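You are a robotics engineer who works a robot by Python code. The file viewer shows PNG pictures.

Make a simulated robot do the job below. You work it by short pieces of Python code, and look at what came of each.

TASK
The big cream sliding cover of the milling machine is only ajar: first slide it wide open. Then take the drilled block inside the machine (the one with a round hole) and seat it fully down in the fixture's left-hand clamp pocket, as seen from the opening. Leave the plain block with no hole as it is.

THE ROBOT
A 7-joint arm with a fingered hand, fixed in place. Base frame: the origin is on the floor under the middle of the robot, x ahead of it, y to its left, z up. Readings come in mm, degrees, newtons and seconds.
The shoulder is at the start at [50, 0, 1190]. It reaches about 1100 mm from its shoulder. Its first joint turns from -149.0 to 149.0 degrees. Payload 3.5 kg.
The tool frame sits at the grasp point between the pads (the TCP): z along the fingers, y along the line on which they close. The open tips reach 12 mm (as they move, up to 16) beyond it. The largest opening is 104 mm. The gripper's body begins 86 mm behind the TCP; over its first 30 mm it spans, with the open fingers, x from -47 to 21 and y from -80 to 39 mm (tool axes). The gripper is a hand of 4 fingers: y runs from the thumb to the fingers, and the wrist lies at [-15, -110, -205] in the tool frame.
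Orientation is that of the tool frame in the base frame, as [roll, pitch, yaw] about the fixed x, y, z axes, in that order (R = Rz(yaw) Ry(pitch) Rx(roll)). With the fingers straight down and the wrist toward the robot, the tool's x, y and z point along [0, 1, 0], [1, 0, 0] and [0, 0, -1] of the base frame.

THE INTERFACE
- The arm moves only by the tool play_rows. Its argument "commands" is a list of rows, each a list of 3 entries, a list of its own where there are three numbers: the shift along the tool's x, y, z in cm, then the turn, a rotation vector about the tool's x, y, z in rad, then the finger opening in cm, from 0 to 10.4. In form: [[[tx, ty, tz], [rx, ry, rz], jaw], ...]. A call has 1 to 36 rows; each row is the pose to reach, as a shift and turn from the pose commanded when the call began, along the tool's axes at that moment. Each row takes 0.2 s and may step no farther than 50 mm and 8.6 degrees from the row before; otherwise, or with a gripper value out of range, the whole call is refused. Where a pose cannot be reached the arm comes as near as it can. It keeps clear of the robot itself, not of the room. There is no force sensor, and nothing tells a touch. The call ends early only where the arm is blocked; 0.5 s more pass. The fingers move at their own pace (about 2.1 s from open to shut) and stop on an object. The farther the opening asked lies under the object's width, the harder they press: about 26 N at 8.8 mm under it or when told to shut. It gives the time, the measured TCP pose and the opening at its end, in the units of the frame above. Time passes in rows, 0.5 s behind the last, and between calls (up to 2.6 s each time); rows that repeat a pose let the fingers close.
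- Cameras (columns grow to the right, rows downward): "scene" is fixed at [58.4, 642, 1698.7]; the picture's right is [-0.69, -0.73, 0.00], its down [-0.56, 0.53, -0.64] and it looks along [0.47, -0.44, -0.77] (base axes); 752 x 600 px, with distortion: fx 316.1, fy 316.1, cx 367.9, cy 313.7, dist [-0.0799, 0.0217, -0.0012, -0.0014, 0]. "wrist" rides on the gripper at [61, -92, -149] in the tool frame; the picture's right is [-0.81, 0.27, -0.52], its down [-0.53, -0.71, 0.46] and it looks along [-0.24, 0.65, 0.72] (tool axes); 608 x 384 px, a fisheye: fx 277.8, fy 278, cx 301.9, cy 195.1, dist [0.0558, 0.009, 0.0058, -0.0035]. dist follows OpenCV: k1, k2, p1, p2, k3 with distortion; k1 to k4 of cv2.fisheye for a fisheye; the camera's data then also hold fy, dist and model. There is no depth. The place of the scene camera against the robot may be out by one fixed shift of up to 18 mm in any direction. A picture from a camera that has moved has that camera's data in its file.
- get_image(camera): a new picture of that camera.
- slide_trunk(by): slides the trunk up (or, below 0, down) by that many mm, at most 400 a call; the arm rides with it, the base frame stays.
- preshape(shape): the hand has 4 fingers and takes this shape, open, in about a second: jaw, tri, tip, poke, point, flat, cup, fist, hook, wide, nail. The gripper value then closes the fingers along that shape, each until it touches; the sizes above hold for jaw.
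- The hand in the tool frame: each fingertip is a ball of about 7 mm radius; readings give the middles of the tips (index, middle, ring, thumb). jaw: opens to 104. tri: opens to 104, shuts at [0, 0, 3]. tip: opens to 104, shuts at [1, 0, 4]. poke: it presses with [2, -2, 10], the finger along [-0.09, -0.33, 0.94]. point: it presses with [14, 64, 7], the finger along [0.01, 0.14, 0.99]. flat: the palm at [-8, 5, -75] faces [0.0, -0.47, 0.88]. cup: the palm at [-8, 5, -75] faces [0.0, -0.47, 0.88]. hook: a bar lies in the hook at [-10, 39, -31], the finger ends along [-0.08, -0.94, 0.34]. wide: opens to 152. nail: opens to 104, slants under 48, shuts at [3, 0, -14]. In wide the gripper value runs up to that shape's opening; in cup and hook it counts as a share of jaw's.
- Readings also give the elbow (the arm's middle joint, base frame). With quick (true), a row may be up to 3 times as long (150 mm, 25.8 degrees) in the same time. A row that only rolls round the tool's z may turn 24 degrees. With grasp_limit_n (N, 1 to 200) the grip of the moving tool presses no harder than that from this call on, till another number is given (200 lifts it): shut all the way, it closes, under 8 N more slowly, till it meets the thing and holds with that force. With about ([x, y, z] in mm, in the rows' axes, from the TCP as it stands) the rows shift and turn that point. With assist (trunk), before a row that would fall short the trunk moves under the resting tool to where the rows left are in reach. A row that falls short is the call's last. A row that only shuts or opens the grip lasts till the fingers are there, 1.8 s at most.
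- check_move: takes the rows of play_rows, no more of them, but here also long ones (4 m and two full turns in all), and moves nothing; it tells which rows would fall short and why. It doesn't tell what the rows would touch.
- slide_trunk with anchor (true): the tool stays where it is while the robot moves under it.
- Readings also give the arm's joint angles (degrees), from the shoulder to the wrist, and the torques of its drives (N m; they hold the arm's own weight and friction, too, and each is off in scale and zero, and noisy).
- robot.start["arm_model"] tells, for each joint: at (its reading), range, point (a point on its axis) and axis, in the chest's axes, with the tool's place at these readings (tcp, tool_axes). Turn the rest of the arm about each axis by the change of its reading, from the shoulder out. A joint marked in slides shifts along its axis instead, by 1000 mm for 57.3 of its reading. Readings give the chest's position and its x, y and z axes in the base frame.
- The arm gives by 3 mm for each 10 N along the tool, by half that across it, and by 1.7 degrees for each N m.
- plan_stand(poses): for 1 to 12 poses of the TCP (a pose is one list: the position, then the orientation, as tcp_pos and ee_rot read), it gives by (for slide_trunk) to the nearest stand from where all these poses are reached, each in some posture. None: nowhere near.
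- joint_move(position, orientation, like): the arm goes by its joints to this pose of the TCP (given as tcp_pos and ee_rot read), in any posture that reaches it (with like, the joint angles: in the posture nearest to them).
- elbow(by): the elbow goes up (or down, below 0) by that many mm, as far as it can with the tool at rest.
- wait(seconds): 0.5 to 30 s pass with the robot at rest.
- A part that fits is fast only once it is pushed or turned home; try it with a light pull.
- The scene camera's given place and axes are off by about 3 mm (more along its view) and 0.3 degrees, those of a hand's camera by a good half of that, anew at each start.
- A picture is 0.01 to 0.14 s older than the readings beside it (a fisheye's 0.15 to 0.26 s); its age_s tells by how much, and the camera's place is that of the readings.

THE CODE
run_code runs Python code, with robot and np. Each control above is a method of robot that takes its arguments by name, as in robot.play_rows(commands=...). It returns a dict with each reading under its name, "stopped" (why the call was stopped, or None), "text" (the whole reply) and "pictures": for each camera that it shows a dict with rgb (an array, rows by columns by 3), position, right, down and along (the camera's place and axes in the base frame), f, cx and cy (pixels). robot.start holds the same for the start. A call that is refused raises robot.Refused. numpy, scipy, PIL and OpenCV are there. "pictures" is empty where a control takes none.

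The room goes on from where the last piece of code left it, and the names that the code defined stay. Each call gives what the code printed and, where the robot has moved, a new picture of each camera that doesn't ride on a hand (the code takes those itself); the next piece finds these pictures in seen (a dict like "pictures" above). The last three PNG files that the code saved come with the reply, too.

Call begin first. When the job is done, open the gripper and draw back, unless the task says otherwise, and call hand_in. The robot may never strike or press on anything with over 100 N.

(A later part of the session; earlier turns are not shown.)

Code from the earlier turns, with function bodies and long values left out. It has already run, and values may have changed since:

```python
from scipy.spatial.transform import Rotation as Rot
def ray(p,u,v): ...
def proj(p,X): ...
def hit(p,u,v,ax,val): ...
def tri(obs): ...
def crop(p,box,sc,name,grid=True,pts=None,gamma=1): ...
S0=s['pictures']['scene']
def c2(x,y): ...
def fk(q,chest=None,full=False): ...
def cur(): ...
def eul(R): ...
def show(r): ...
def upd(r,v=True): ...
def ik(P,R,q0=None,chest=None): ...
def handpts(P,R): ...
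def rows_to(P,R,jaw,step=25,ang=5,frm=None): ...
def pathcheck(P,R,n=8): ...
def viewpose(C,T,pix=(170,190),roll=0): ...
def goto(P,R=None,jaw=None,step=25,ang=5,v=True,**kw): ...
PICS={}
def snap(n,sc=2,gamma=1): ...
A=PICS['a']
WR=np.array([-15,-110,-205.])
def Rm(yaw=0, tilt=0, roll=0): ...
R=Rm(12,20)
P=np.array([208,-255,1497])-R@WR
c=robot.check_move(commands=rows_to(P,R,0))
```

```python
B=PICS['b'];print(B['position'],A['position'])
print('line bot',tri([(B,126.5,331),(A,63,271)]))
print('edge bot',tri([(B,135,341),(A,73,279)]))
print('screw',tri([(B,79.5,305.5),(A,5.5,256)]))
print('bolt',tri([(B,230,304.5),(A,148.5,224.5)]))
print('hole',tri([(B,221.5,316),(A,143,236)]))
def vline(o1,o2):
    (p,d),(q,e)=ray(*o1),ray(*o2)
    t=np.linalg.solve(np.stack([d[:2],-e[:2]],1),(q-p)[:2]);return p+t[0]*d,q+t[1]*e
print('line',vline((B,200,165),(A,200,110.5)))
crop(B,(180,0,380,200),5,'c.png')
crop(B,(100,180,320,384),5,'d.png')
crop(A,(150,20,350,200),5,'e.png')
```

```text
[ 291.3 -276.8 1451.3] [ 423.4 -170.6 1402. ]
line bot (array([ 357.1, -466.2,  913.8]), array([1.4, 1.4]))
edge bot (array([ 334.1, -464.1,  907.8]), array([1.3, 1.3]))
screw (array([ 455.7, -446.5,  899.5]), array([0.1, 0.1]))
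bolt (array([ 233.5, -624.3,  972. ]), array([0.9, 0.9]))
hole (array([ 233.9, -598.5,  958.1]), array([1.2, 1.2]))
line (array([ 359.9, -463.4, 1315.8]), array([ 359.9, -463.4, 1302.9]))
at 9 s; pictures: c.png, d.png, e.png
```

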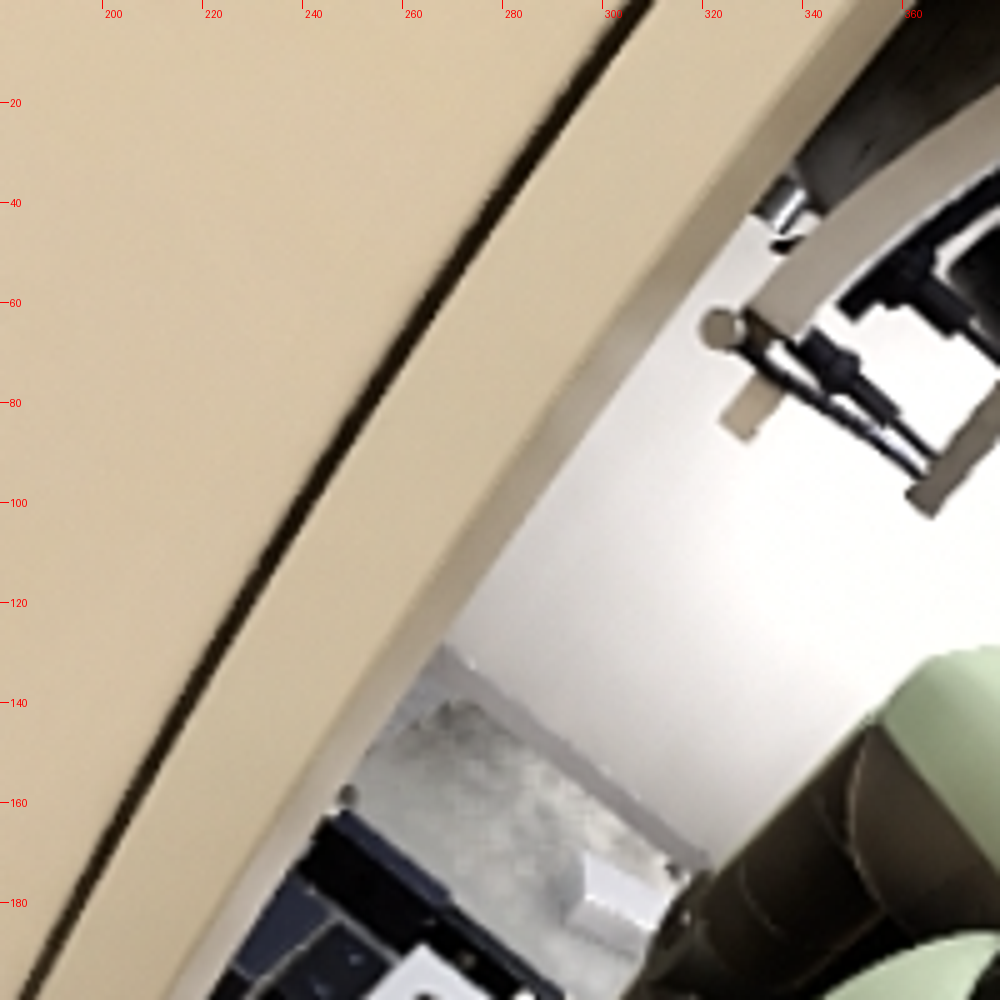

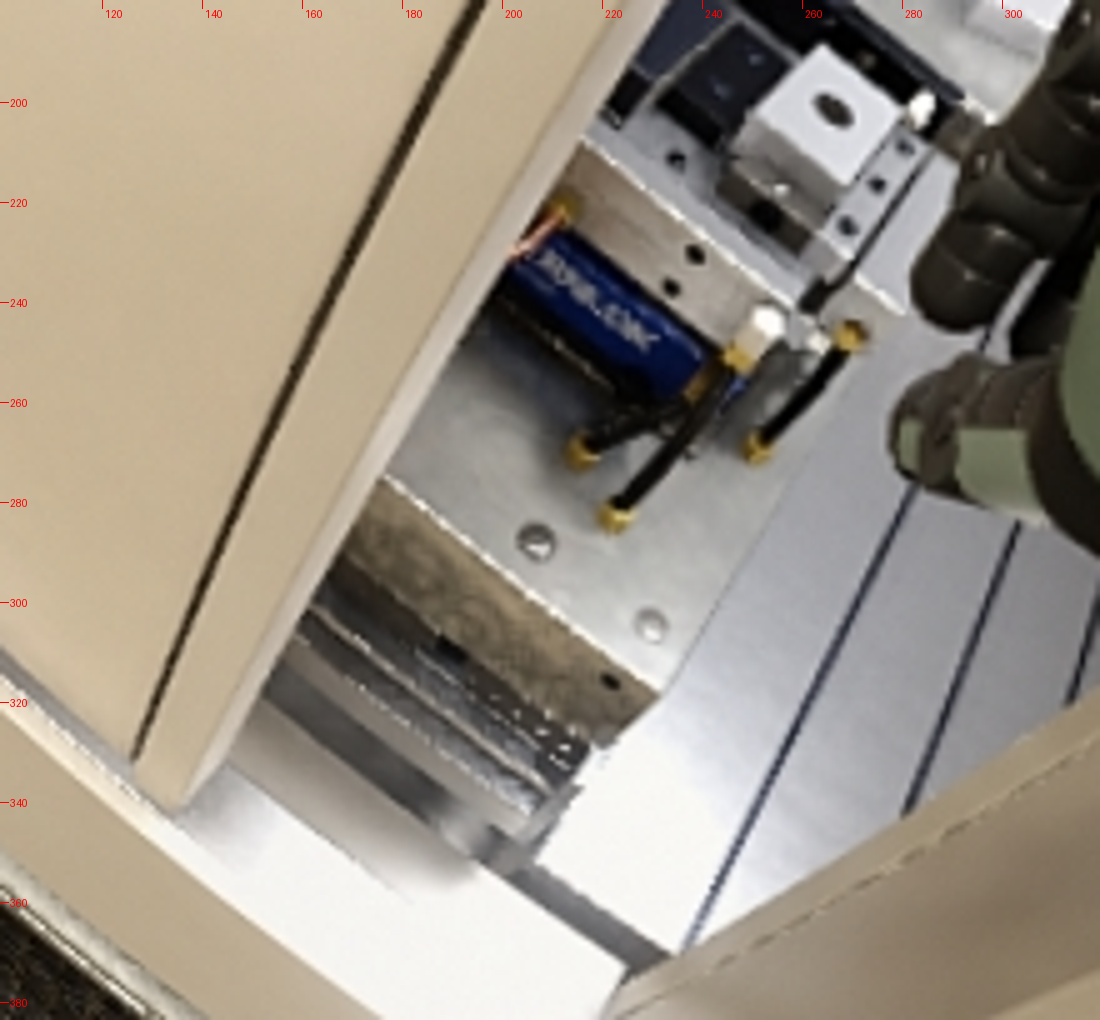

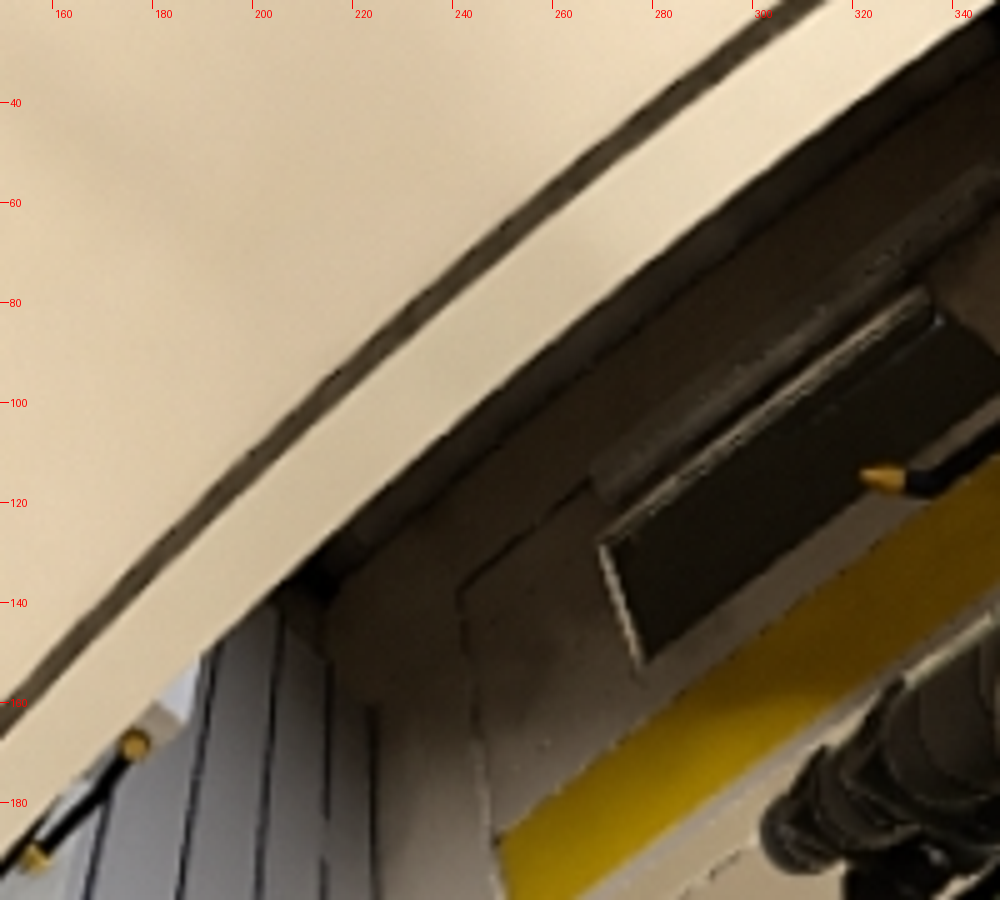

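```python
f=vline((B,279,100),(A,240,101.5));print('front',f)
print('back',hit(B,286.5,100,0,f[0][0]),hit(B,360,0,0,f[0][0]), hit(B,349,0,1,f[0][1]))
print('hole',tri([(B,266,201),(S0,591,182)]))
r=upd(robot.preshape(shape='fist'));print(r['fingertips'])
snap('c');
```

```text
front (array([ 335.2, -470. , 1399. ]), array([ 335.2, -470. , 1339.9]))
back [ 335.2 -492.1 1396.8] [ 335.2 -486.3 1490.2] [ 337.5 -470.  1482.9]
hole (array([ 301.7, -801.4, 1114.6]), array([7.3, 7.3]))
t 10.9 tcp [259.6, -422.8, 1343.8] rot [159.9, -0.1, 12.0] w 0.1 stop None
  q [58.3, 135.7, 0.9, 0.9, -16.7, -80.7, 13.8] tq [0.48, 7.82, 30.08, 22.48, -0.29, 1.39, 0.04] chest [-1.5, -0.0, 1190.6]
[[6.7, -6.0, -57.0], [-9.7, -6.4, -55.2], [-24.9, -10.7, -58.3], [20.9, 20.4, -20.0]]
at 11 s; pictures: scene, w_c.png
```

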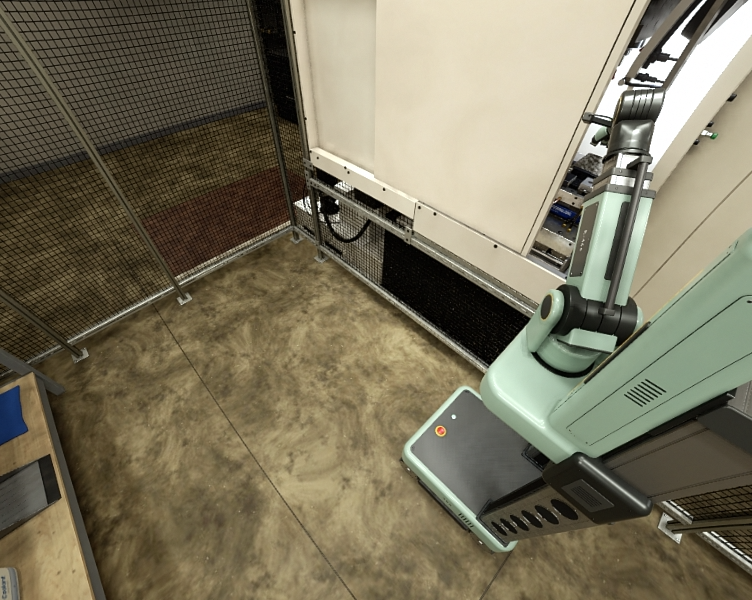

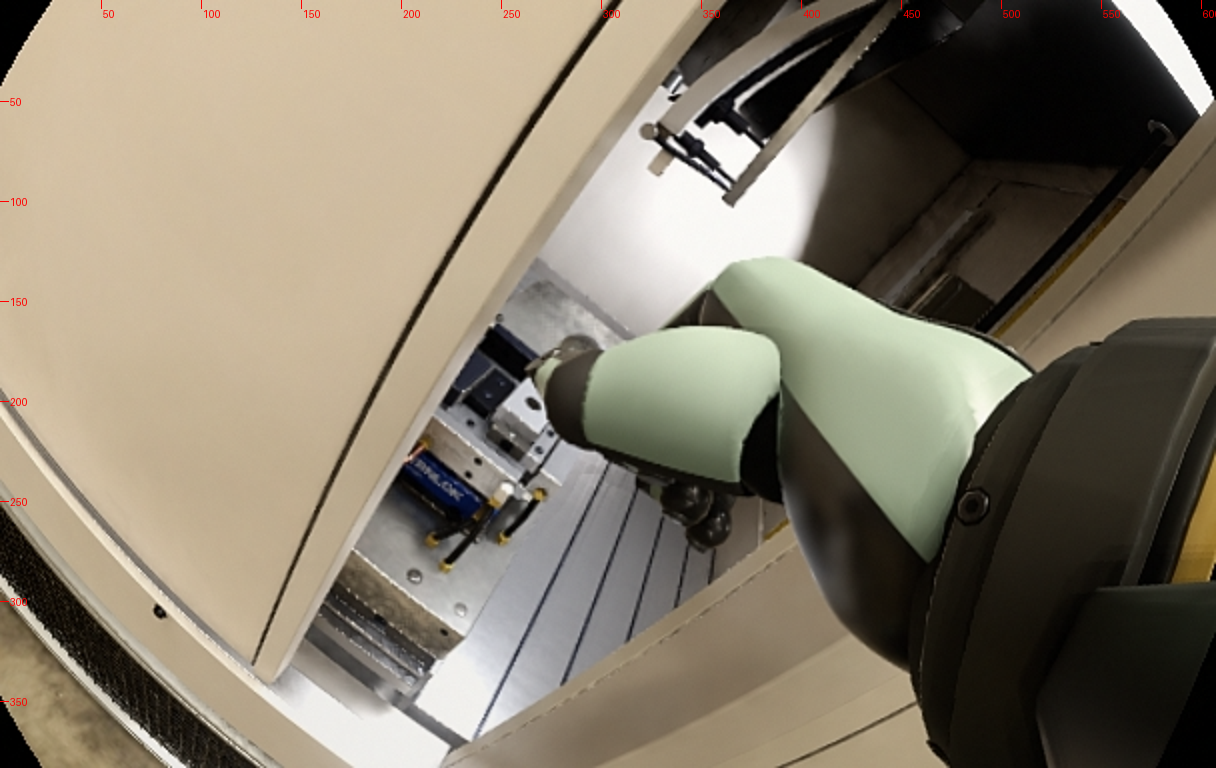

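```python
RP=np.array([[0,1,0],[0,0,-1],[-1,0,0.]])  # columns x=-Z, y=+X, z=-Y
print(np.linalg.det(RP))
P=np.array([155,-290,1490])-RP@WR;print(P)
pathcheck(P,RP,6)
P0,R0=cur();rv=Rot.from_matrix(R0.T@RP).as_rotvec()
box=np.array([[x,y,z] for x in(-47,28) for y,z in((41,-12),(41,-80),(-10,-12),(-52,-100))])
for t in np.linspace(0,1,7):
    h=P0+(P-P0)*t+box@(R0@Rot.from_rotvec(rv*t).as_matrix()).T;print(h.min(0),h.max(0))
c=robot.check_move(commands=rows_to(P,RP,0));print(c['text'])
```

```text
1.0
[ 265. -495. 1475.]
[ 56.1 135.8   0.8   0.8 -20.5 -73.9   0.2] 0.0 2.2 ymin -502
[ 55.8 135.8   0.7   0.7 -21.  -66.3 -15. ] 0.0 2.2 ymin -507
[ 57.1 135.5   0.5   0.5 -17.3 -58.5 -32.5] 0.0 2.5 ymin -508
[ 60.2 135.2   0.4   0.4  -8.4 -51.5 -53.5] 0.0 2.2 ymin -508
[ 64.7 134.7   0.5   0.5   6.  -46.9 -78.9] 0.0 2.6 ymin -506
[  70.   134.1    0.8    0.8   23.8  -46.6 -106.8] 0.0 3.9 ymin -508
[ 196.2 -466.2 1351.6] [ 294.1 -335.6 1433.1]
[ 202.9 -476.7 1364.9] [ 306.9 -334.3 1464.2]
[ 208.4 -483.2 1378.3] [ 319.5 -336.8 1488.6]
[ 212.4 -486.2 1392.6] [ 325.9 -343.8 1505.9]
[ 214.5 -486.4 1408.5] [ 325.6 -356.  1516.4]
[ 214.7 -484.9 1426.5] [ 318.8 -373.2 1521.3]
[ 213. -483. 1447.] [ 306. -395. 1522.]
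every row is in reach
fingertips at the last pose, as now bent (base frame): [[260.0, -437.0, 1468.0], [257.0, -439.0, 1484.0], [254.0, -437.0, 1499.0], [286.0, -474.0, 1452.0]]
at 11 s; pictures: scene
```

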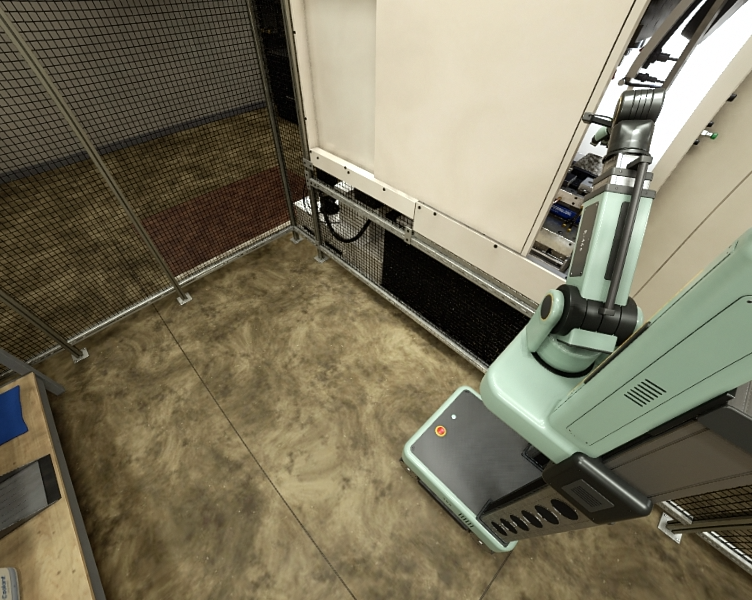

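```python
r=goto([258,-500,1475],RP,jaw=0);print(r['fingertips'],r['shape'])
r=goto([270,-525,1470],RP,jaw=0)
r=upd(robot.wait(seconds=0.5))
snap('d');
```

```text
t 15.7 tcp [257.1, -501.2, 1473.6] rot [-0.5, 89.7, -90.6] w 0.1 stop None
  q [71.5, 133.8, 0.9, 0.9, 25.8, -46.7, -108.4] tq [0.62, 7.98, 29.29, 22.33, 0.22, 1.57, 0.05] chest [-1.0, 0.7, 1189.6]
[[5.4, -5.5, -57.7], [-9.7, -6.4, -57.3], [-25.1, -9.9, -63.4], [19.1, 18.0, -19.5]] fist
t 16.9 tcp [267.7, -526.4, 1469.7] rot [-0.5, 89.7, -90.6] w 0.1 stop None
  q [71.2, 131.1, 1.4, 1.4, 26.5, -44.1, -109.8] tq [0.11, 8.59, 27.71, 20.9, 0.11, 1.52, 0.05] chest [-1.0, 0.7, 1189.6]
t 17.4 tcp [267.7, -526.5, 1469.7] rot [-0.5, 89.7, -90.6] w 0.1 stop None
  q [71.2, 131.1, 1.4, 1.4, 26.5, -44.1, -109.8] tq [0.33, 8.92, 28.08, 20.73, 0.14, 1.47, 0.1] chest [-1.0, 0.7, 1189.6]
at 17 s; pictures: scene, w_d.png
```

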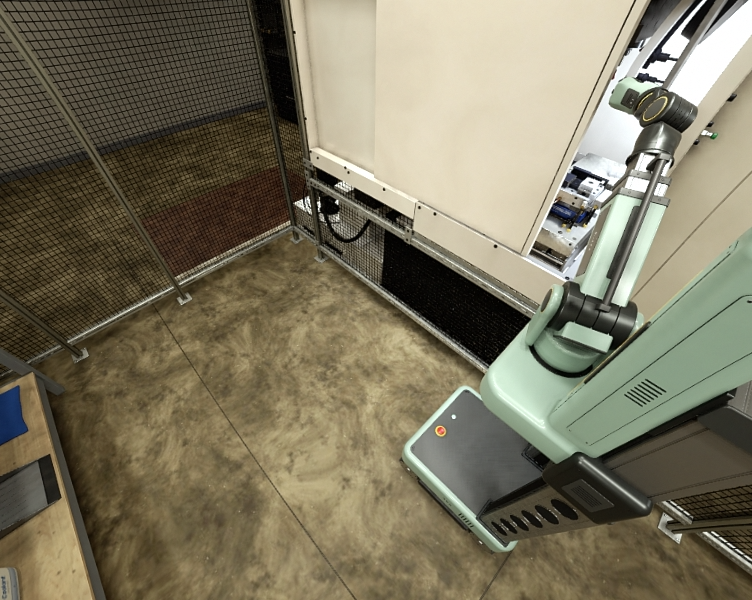

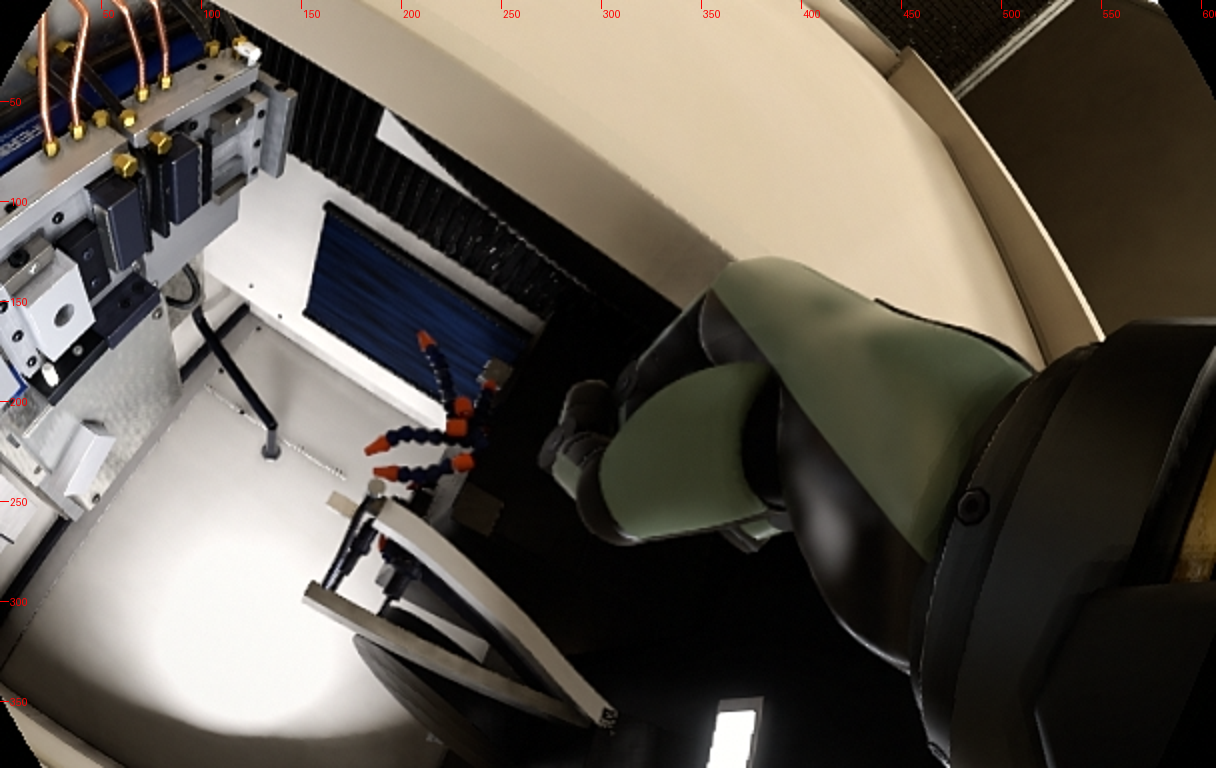

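```python
D=PICS['d']
print(hit(D,300,88,0,335),hit(D,300,127,0,335))
def doorx(p,uvs): return [hit(p,*uv,1,-467)[0].round() for uv in uvs]
for x in (290,305,320,335):
    r=goto([x,-522,1470],RP,jaw=0,step=5)
snap('e');
```

```text
[ 335.  -469.  1412.5] [ 335.  -494.4 1428.7]
t 18.8 tcp [289.0, -523.1, 1469.9] rot [-0.5, 89.7, -90.7] w 0.1 stop None
  q [67.6, 130.7, 1.5, 1.5, 21.6, -42.7, -106.3] tq [0.18, 8.87, 27.58, 20.9, 0.05, 1.56, 0.07] chest [-0.9, 0.7, 1189.6]
t 20.2 tcp [299.2, -522.0, 1470.2] rot [61.0, 89.5, -27.7] w 0.1 stop None
  q [66.6, 130.1, 1.6, 1.6, 22.8, -42.0, -107.3] tq [-6.31, 7.62, 32.57, 26.43, 2.0, 0.46, 0.12] chest [-3.6, -0.1, 1189.2]
t 21.3 tcp [313.7, -523.6, 1470.2] rot [58.3, 89.4, -29.8] w 0.1 stop None
  q [64.6, 129.6, 1.8, 1.8, 20.7, -41.1, -105.7] tq [-7.26, 8.42, 33.88, 27.7, 2.08, 0.51, 0.18] chest [-3.4, -0.1, 1189.3]
t 22.6 tcp [329.7, -524.6, 1470.5] rot [35.3, 89.5, -52.8] w 0.1 stop None
  q [62.4, 129.1, 1.9, 1.9, 17.7, -40.0, -103.9] tq [-7.1, 9.11, 36.74, 30.98, 2.13, 1.72, 0.24] chest [-3.3, -0.2, 1189.2]
at 23 s; pictures: scene, w_e.png
```

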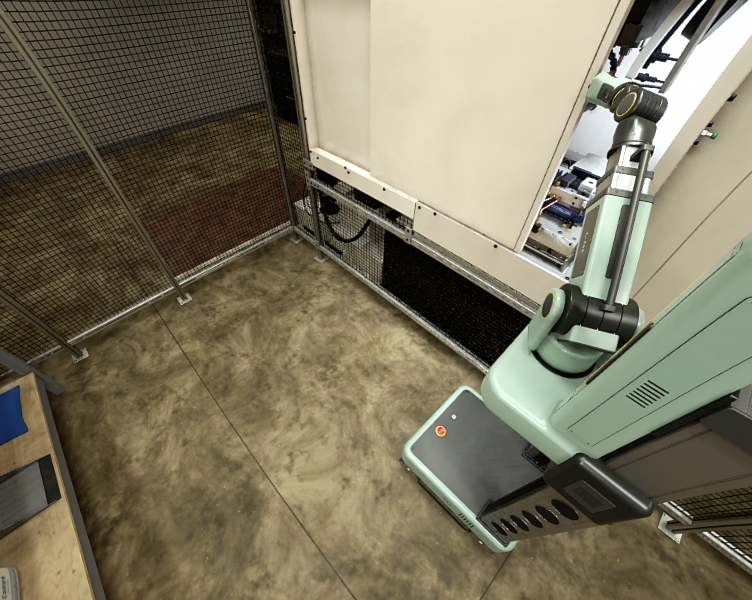

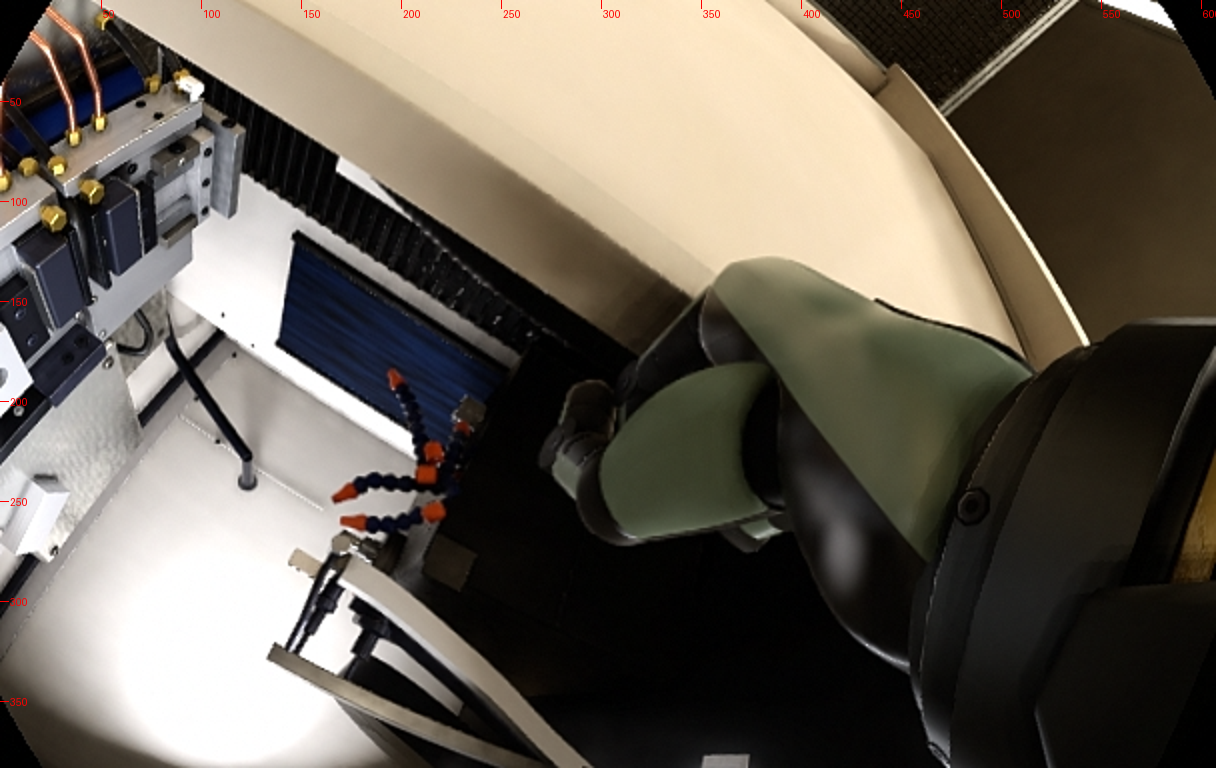

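```python
def push(xs,step=10,lim=10):
    for x in xs:
        r=goto([x,-522,1470],RP,jaw=0,step=step,v=False)
        e=x-r['tcp_pos'][0];print(x,r['tcp_pos'],round(e,1),r['joint torques'],r['chest position'])
        if r['stopped'] or e>lim or abs(r['joint torques'][0])>16: print('HALT');break
push(range(375,660,40))
snap('f');
```

```text
375 [369.8, -522.6, 1469.2] 5.2 [-6.97, 8.75, 34.81, 29.05, 1.83, 1.53, 0.19] [-3.9, -0.1, 1189.0]
415 [409.3, -522.7, 1471.1] 5.7 [-6.31, 8.74, 37.16, 31.75, 1.4, 2.23, 0.2] [-3.8, 0.3, 1188.9]
455 [449.2, -523.1, 1471.2] 5.8 [-6.55, 8.49, 37.01, 31.99, 1.43, 2.39, 0.15] [-3.9, 0.3, 1188.9]
495 [488.2, -522.8, 1471.8] 6.8 [-6.57, 10.83, 37.88, 33.3, 1.21, 3.31, 0.23] [-3.6, 0.0, 1188.9]
535 [528.7, -523.3, 1470.5] 6.3 [-6.35, 9.41, 37.44, 32.56, 1.04, 2.8, 0.15] [-3.9, 0.4, 1188.9]
575 [567.5, -522.4, 1470.5] 7.5 [-7.1, 10.54, 35.25, 31.29, 1.06, 3.28, 0.16] [-3.6, 0.0, 1189.0]
615 [610.2, -522.9, 1470.9] 4.8 [-6.58, 11.75, 37.4, 33.27, 0.82, 3.66, 0.19] [-3.4, 0.3, 1188.9]
655 [647.8, -521.9, 1471.3] 7.2 [-7.02, 11.27, 34.85, 31.41, 0.89, 3.26, 0.16] [-3.8, 0.2, 1189.0]
at 34 s; pictures: scene, w_f.png
```

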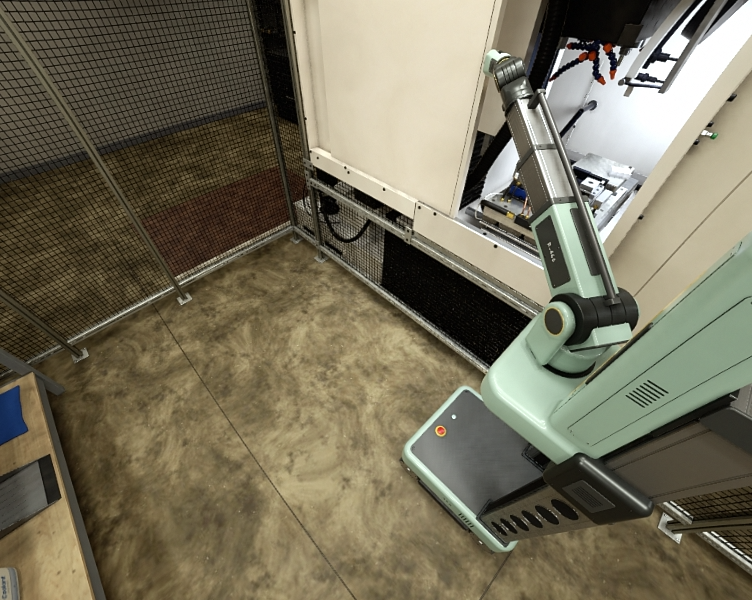

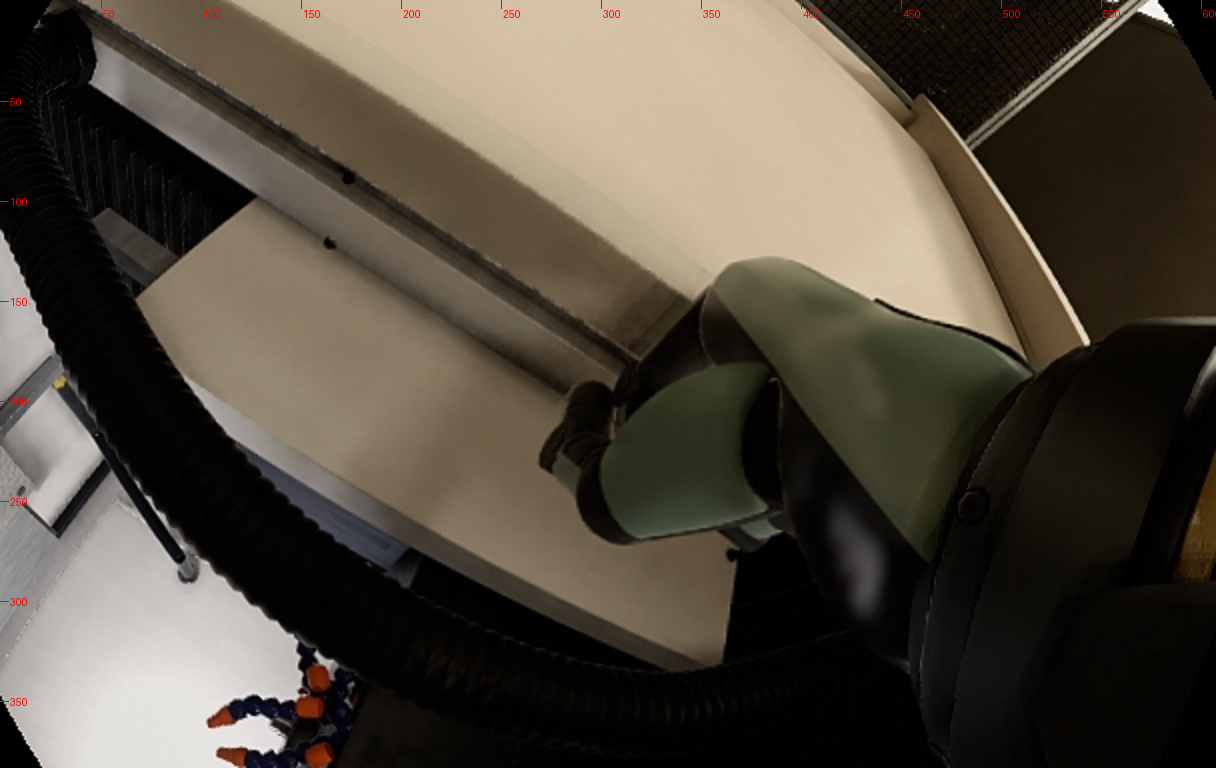

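```python
S1=seen['scene']
crop(S1,(290,0,560,260),4,'s.png')
push([670,685],step=5)
snap('g');
```

```text
670 [661.9, -522.0, 1470.8] 8.1 [-6.77, 10.65, 37.29, 33.95, 0.8, 3.47, 0.14] [-3.3, 0.5, 1188.9]
685 [678.1, -523.3, 1470.7] 6.9 [-5.65, 13.05, 39.66, 36.53, 0.49, 3.99, 0.21] [-2.9, 0.6, 1188.8]
at 36 s; pictures: scene, s.png, w_g.png
```

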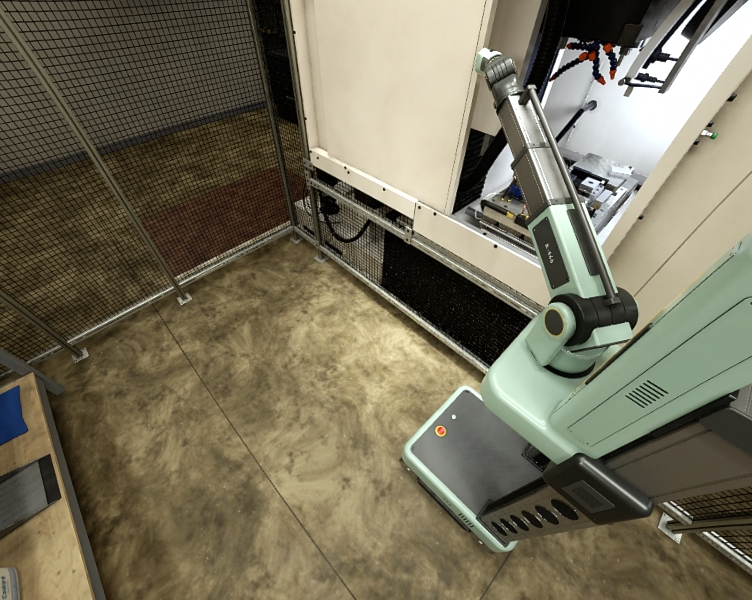

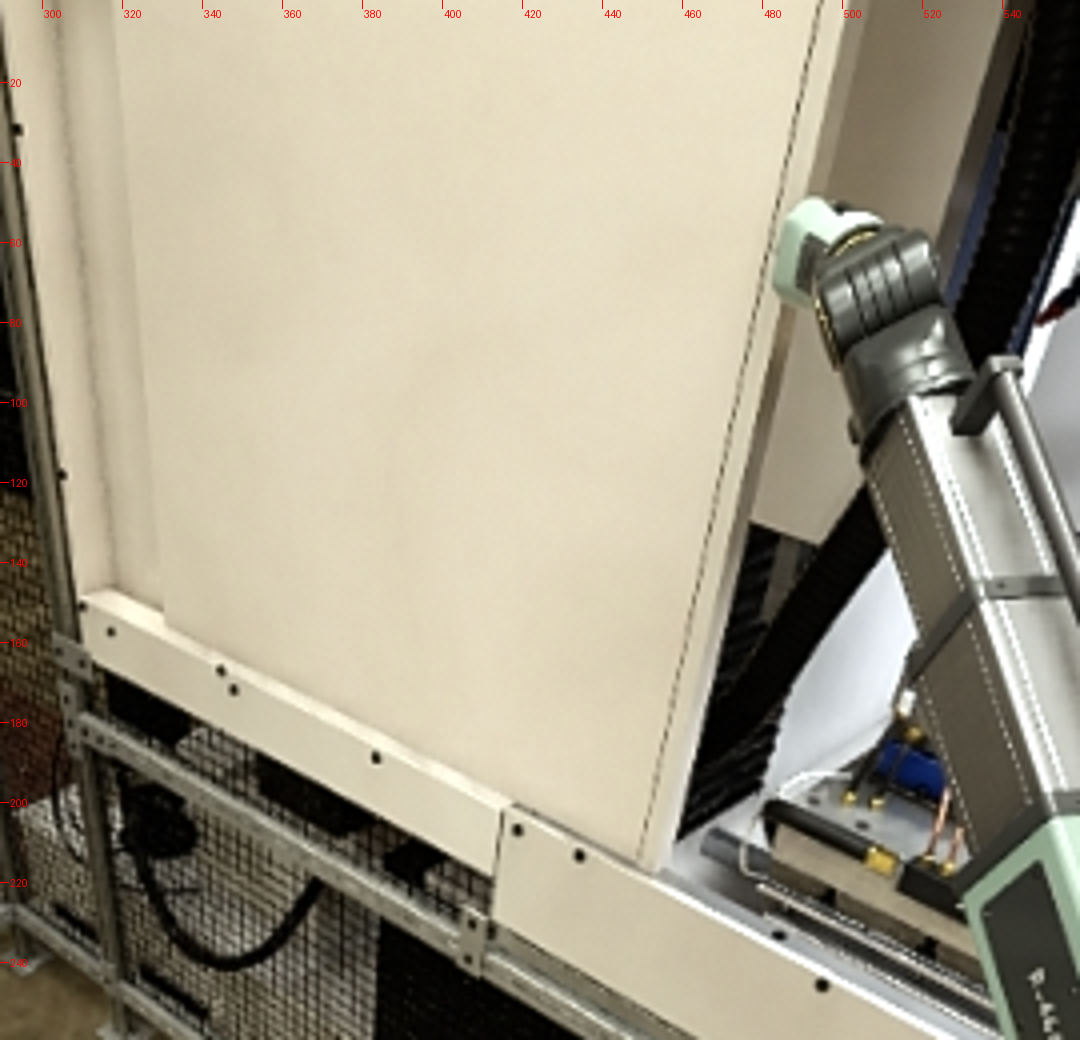

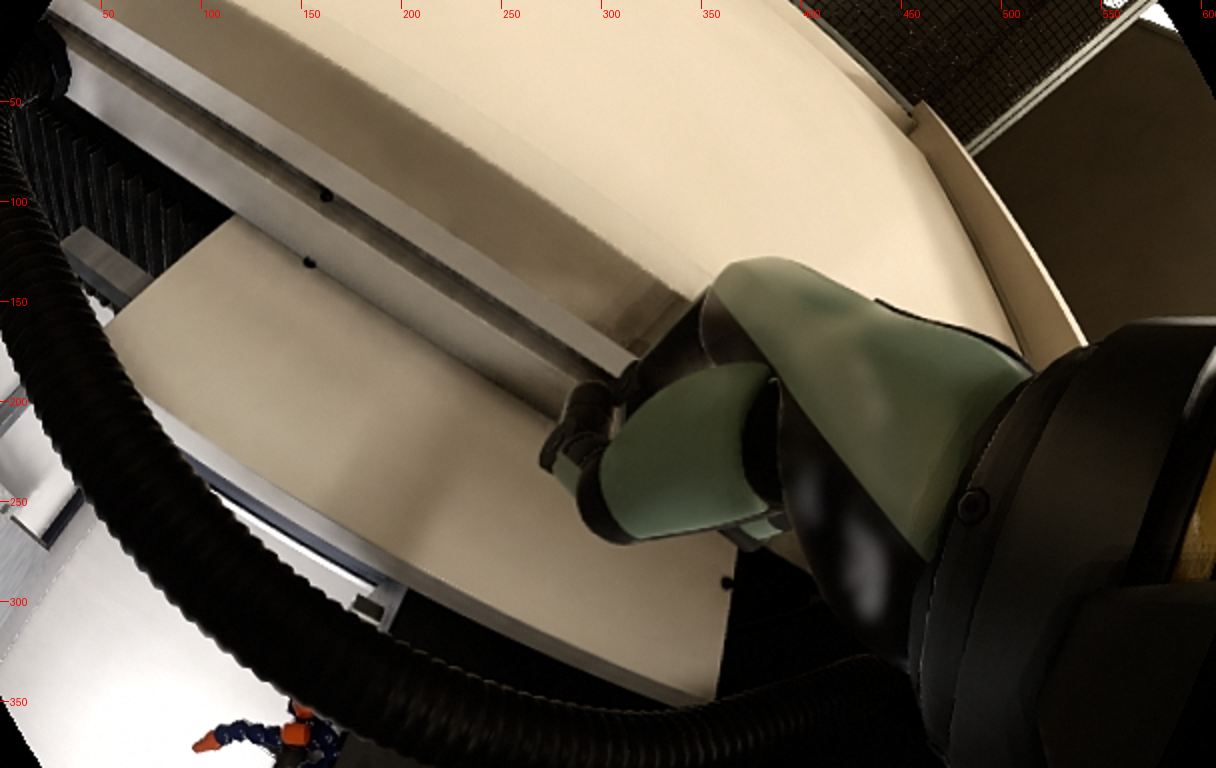

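```python
F,G=PICS['f'],PICS['g']
print(tri([(F,173.5,88),(G,162.5,97)]),tri([(F,164,120.5),(G,154,131)]),tri([(F,128,98),(G,116,106.5)]))
print(tri([(F,128,98),(S1,477,130)]))
S2=seen['scene']
print('far edge',hit(S1,330,153,1,-470),hit(S1,318.5,10,1,-470),'frame',hit(S1,317,147,1,-490),hit(S1,310,148,1,-450),hit(S1,304,10,1,-490))
print('near edge',hit(S1,453,217,1,-467))
print([hit(G,162.5,97,1,y) for y in (-520,-540,-560)])
print([hit(G,200,102,1,y) for y in (-495,-500,-510,-520)])
crop(S2,(290,0,400,200),6,'s.png')
```

```text
(array([ 903.9, -702.3, 1242.7]), array([0.2, 0.2])) (array([ 885.6, -764.7, 1251. ]), array([0.8, 0.8])) (array([ 881.1, -761.7, 1168.4]), array([0.3, 0.3]))
(array([ 770. , -644.6, 1229. ]), array([16.4, 16.4]))
far edge [1547.9 -470.   926.7] [1542.4 -470.  1551.6] frame [1700.  -490.   911.6] [1716.5 -450.   912.3] [1680. -490. 1543.]
near edge [ 681.2 -467.   913.8]
[array([ 722.9, -520. , 1335.1]), array([ 742.8, -540. , 1325. ]), array([ 762.6, -560. , 1314.9])]
[array([ 712.3, -495. , 1366.3]), array([ 717.9, -500. , 1364.5]), array([ 729. , -510. , 1361.1]), array([ 740.1, -520. , 1357.6])]
at 36 s; pictures: s.png
```

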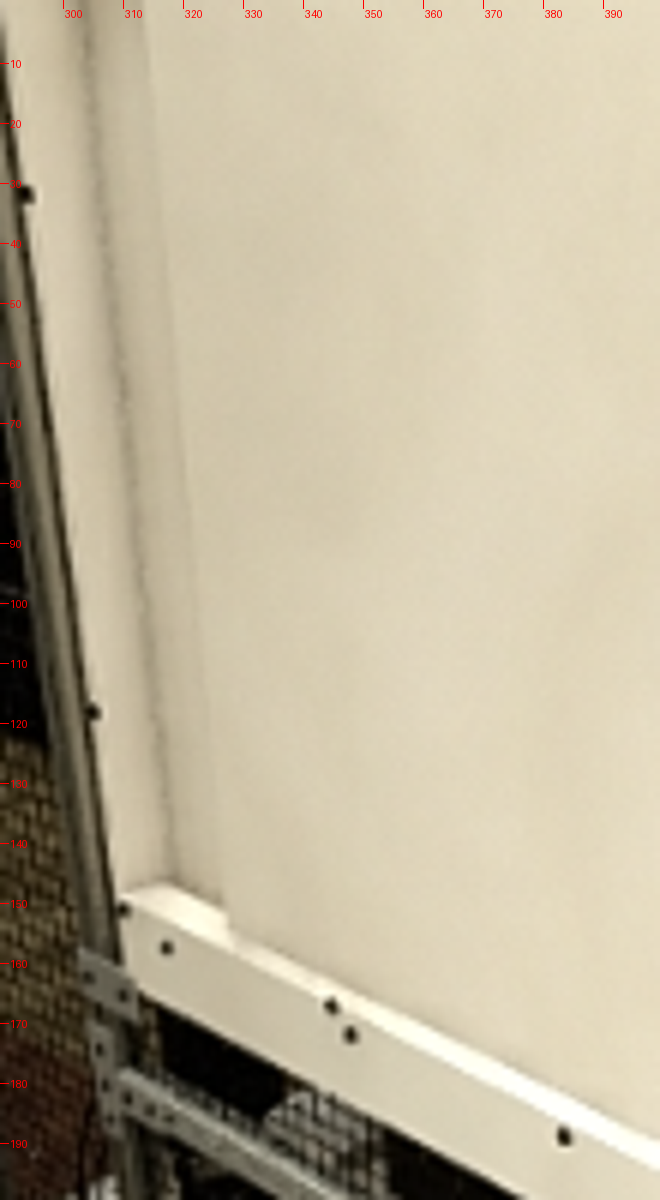

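```python
push(range(693,750,8),step=4,lim=10.5)
snap('h');
```

```text
693 [686.0, -523.0, 1471.4] 7.0 [-6.45, 11.89, 36.69, 33.21, 0.67, 3.6, 0.17] [-3.2, 0.4, 1188.9]
701 [693.1, -522.2, 1471.5] 7.9 [-6.93, 12.33, 37.0, 33.58, 0.67, 3.8, 0.18] [-3.0, 0.3, 1188.9]
709 [702.1, -522.4, 1471.5] 6.9 [-6.98, 12.89, 37.92, 34.56, 0.66, 4.09, 0.21] [-3.1, 0.2, 1188.8]
717 [709.8, -522.8, 1470.8] 7.2 [-6.48, 12.62, 37.48, 34.29, 0.61, 3.79, 0.18] [-3.1, 0.4, 1188.9]
725 [717.0, -522.6, 1470.2] 8.0 [-6.42, 12.46, 35.69, 32.71, 0.6, 3.36, 0.13] [-3.1, 0.5, 1188.9]
733 [726.0, -522.4, 1470.5] 7.0 [-6.83, 12.78, 36.8, 33.69, 0.61, 3.87, 0.17] [-3.0, 0.4, 1188.8]
741 [733.4, -522.5, 1470.0] 7.6 [-6.05, 12.54, 37.44, 34.36, 0.52, 3.61, 0.15] [-3.0, 0.6, 1188.9]
749 [740.0, -522.3, 1471.0] 9.0 [-6.21, 11.77, 36.71, 33.52, 0.57, 3.51, 0.15] [-3.2, 0.6, 1188.9]
at 44 s; pictures: scene, w_h.png
```

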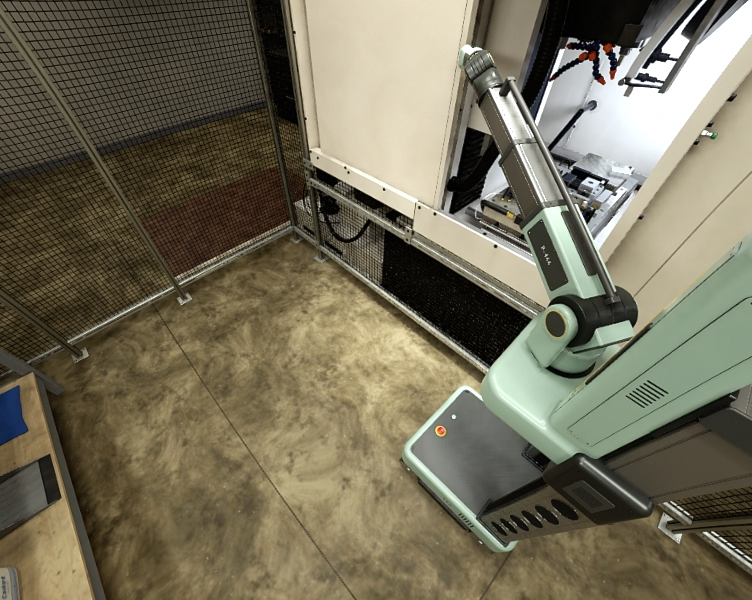

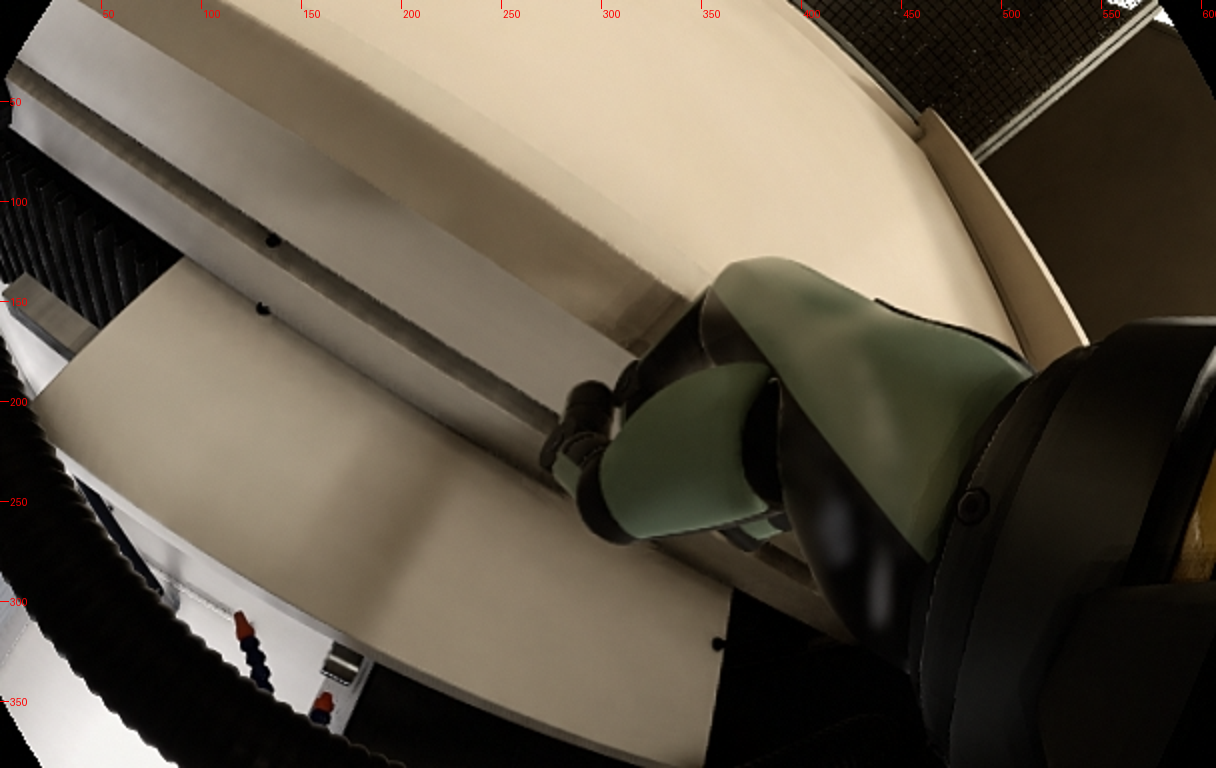

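```python
def push(xs,step=10,lim=10):
    for x in xs:
        r=goto([x,-522,1470],RP,jaw=0,step=step,v=False)
        e=x-r['tcp_pos'][0];print(x,r['tcp_pos'],round(e,1),r['joint torques'],r['chest position'])
        if r['stopped'] or e>lim or abs(r['joint torques'][0])>10.5: print('HALT');break
push(range(755,822,6),step=3,lim=12)
snap('i');
```

```text
755 [746.5, -523.1, 1471.2] 8.5 [-6.4, 13.32, 37.34, 34.51, 0.49, 3.84, 0.14] [-3.0, 0.5, 1188.9]
761 [753.5, -522.2, 1471.5] 7.5 [-6.03, 13.82, 37.93, 35.17, 0.4, 3.88, 0.17] [-2.9, 0.6, 1188.9]
767 [757.9, -523.1, 1470.9] 9.1 [-5.9, 14.21, 38.12, 35.2, 0.37, 3.92, 0.2] [-3.0, 0.6, 1188.9]
773 [765.8, -522.9, 1471.0] 7.2 [-6.0, 14.26, 38.18, 35.37, 0.36, 4.03, 0.2] [-2.9, 0.6, 1188.9]
779 [771.5, -522.1, 1471.0] 7.5 [-6.31, 14.56, 38.25, 35.34, 0.41, 4.14, 0.19] [-3.0, 0.4, 1188.9]
785 [777.8, -523.0, 1472.6] 7.2 [-5.91, 15.93, 39.3, 36.58, 0.29, 4.65, 0.21] [-2.8, 0.4, 1188.8]
791 [784.5, -522.2, 1471.7] 6.5 [-5.87, 15.88, 38.76, 35.97, 0.3, 4.29, 0.2] [-2.8, 0.5, 1188.9]
797 [789.4, -522.1, 1471.8] 7.6 [-6.07, 14.69, 38.37, 35.79, 0.36, 4.16, 0.21] [-3.0, 0.5, 1188.9]
803 [795.5, -522.1, 1472.1] 7.5 [-5.36, 15.68, 39.24, 36.46, 0.24, 4.45, 0.14] [-2.9, 0.7, 1188.8]
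809 [801.8, -522.8, 1471.5] 7.2 [-5.24, 14.98, 38.02, 35.12, 0.3, 3.85, 0.19] [-2.9, 0.7, 1188.9]
815 [805.2, -522.3, 1471.7] 9.8 [-5.96, 15.99, 38.02, 35.37, 0.28, 4.26, 0.21] [-2.7, -1.2, 1190.3]
821 [810.2, -522.1, 1471.0] 10.8 [-7.64, 16.33, 43.19, 41.38, 0.54, 5.52, 0.24] [-4.0, -0.3, 1188.5]
at 55 s; pictures: scene, w_i.png
```

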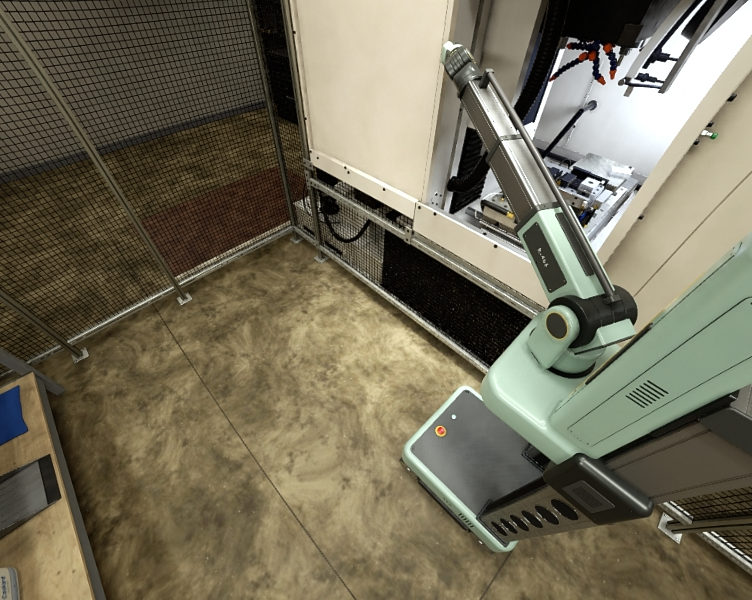

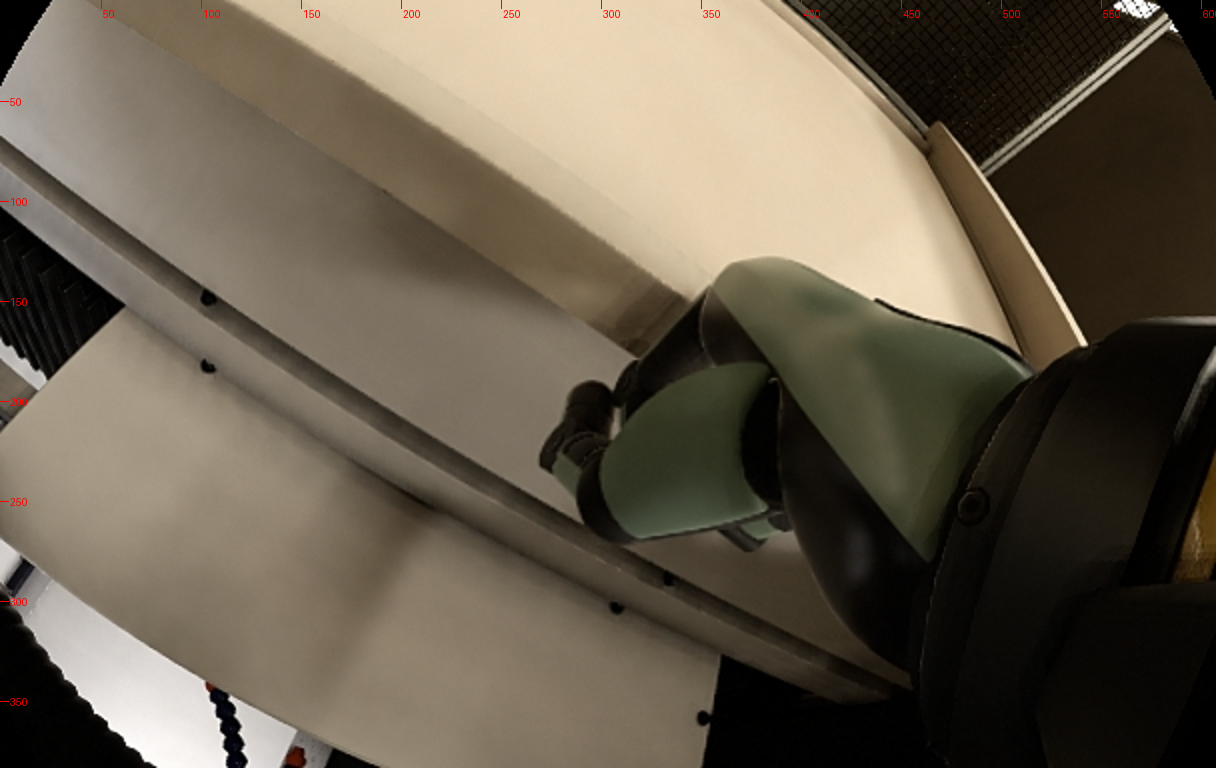

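```python
push([825,829,833],step=2,lim=15)
crop(seen['scene'],(290,0,480,240),5,'s.png')
```

```text
825 [811.8, -522.9, 1471.5] 13.2 [-9.67, 13.55, 50.86, 49.35, 0.98, 6.28, 0.23] [-5.0, 0.3, 1190.0]
829 [812.3, -523.3, 1471.5] 16.7 [-11.85, 12.86, 58.01, 56.86, 1.26, 7.28, 0.25] [-6.6, -0.2, 1189.7]
HALT
at 57 s; pictures: scene, s.png
```

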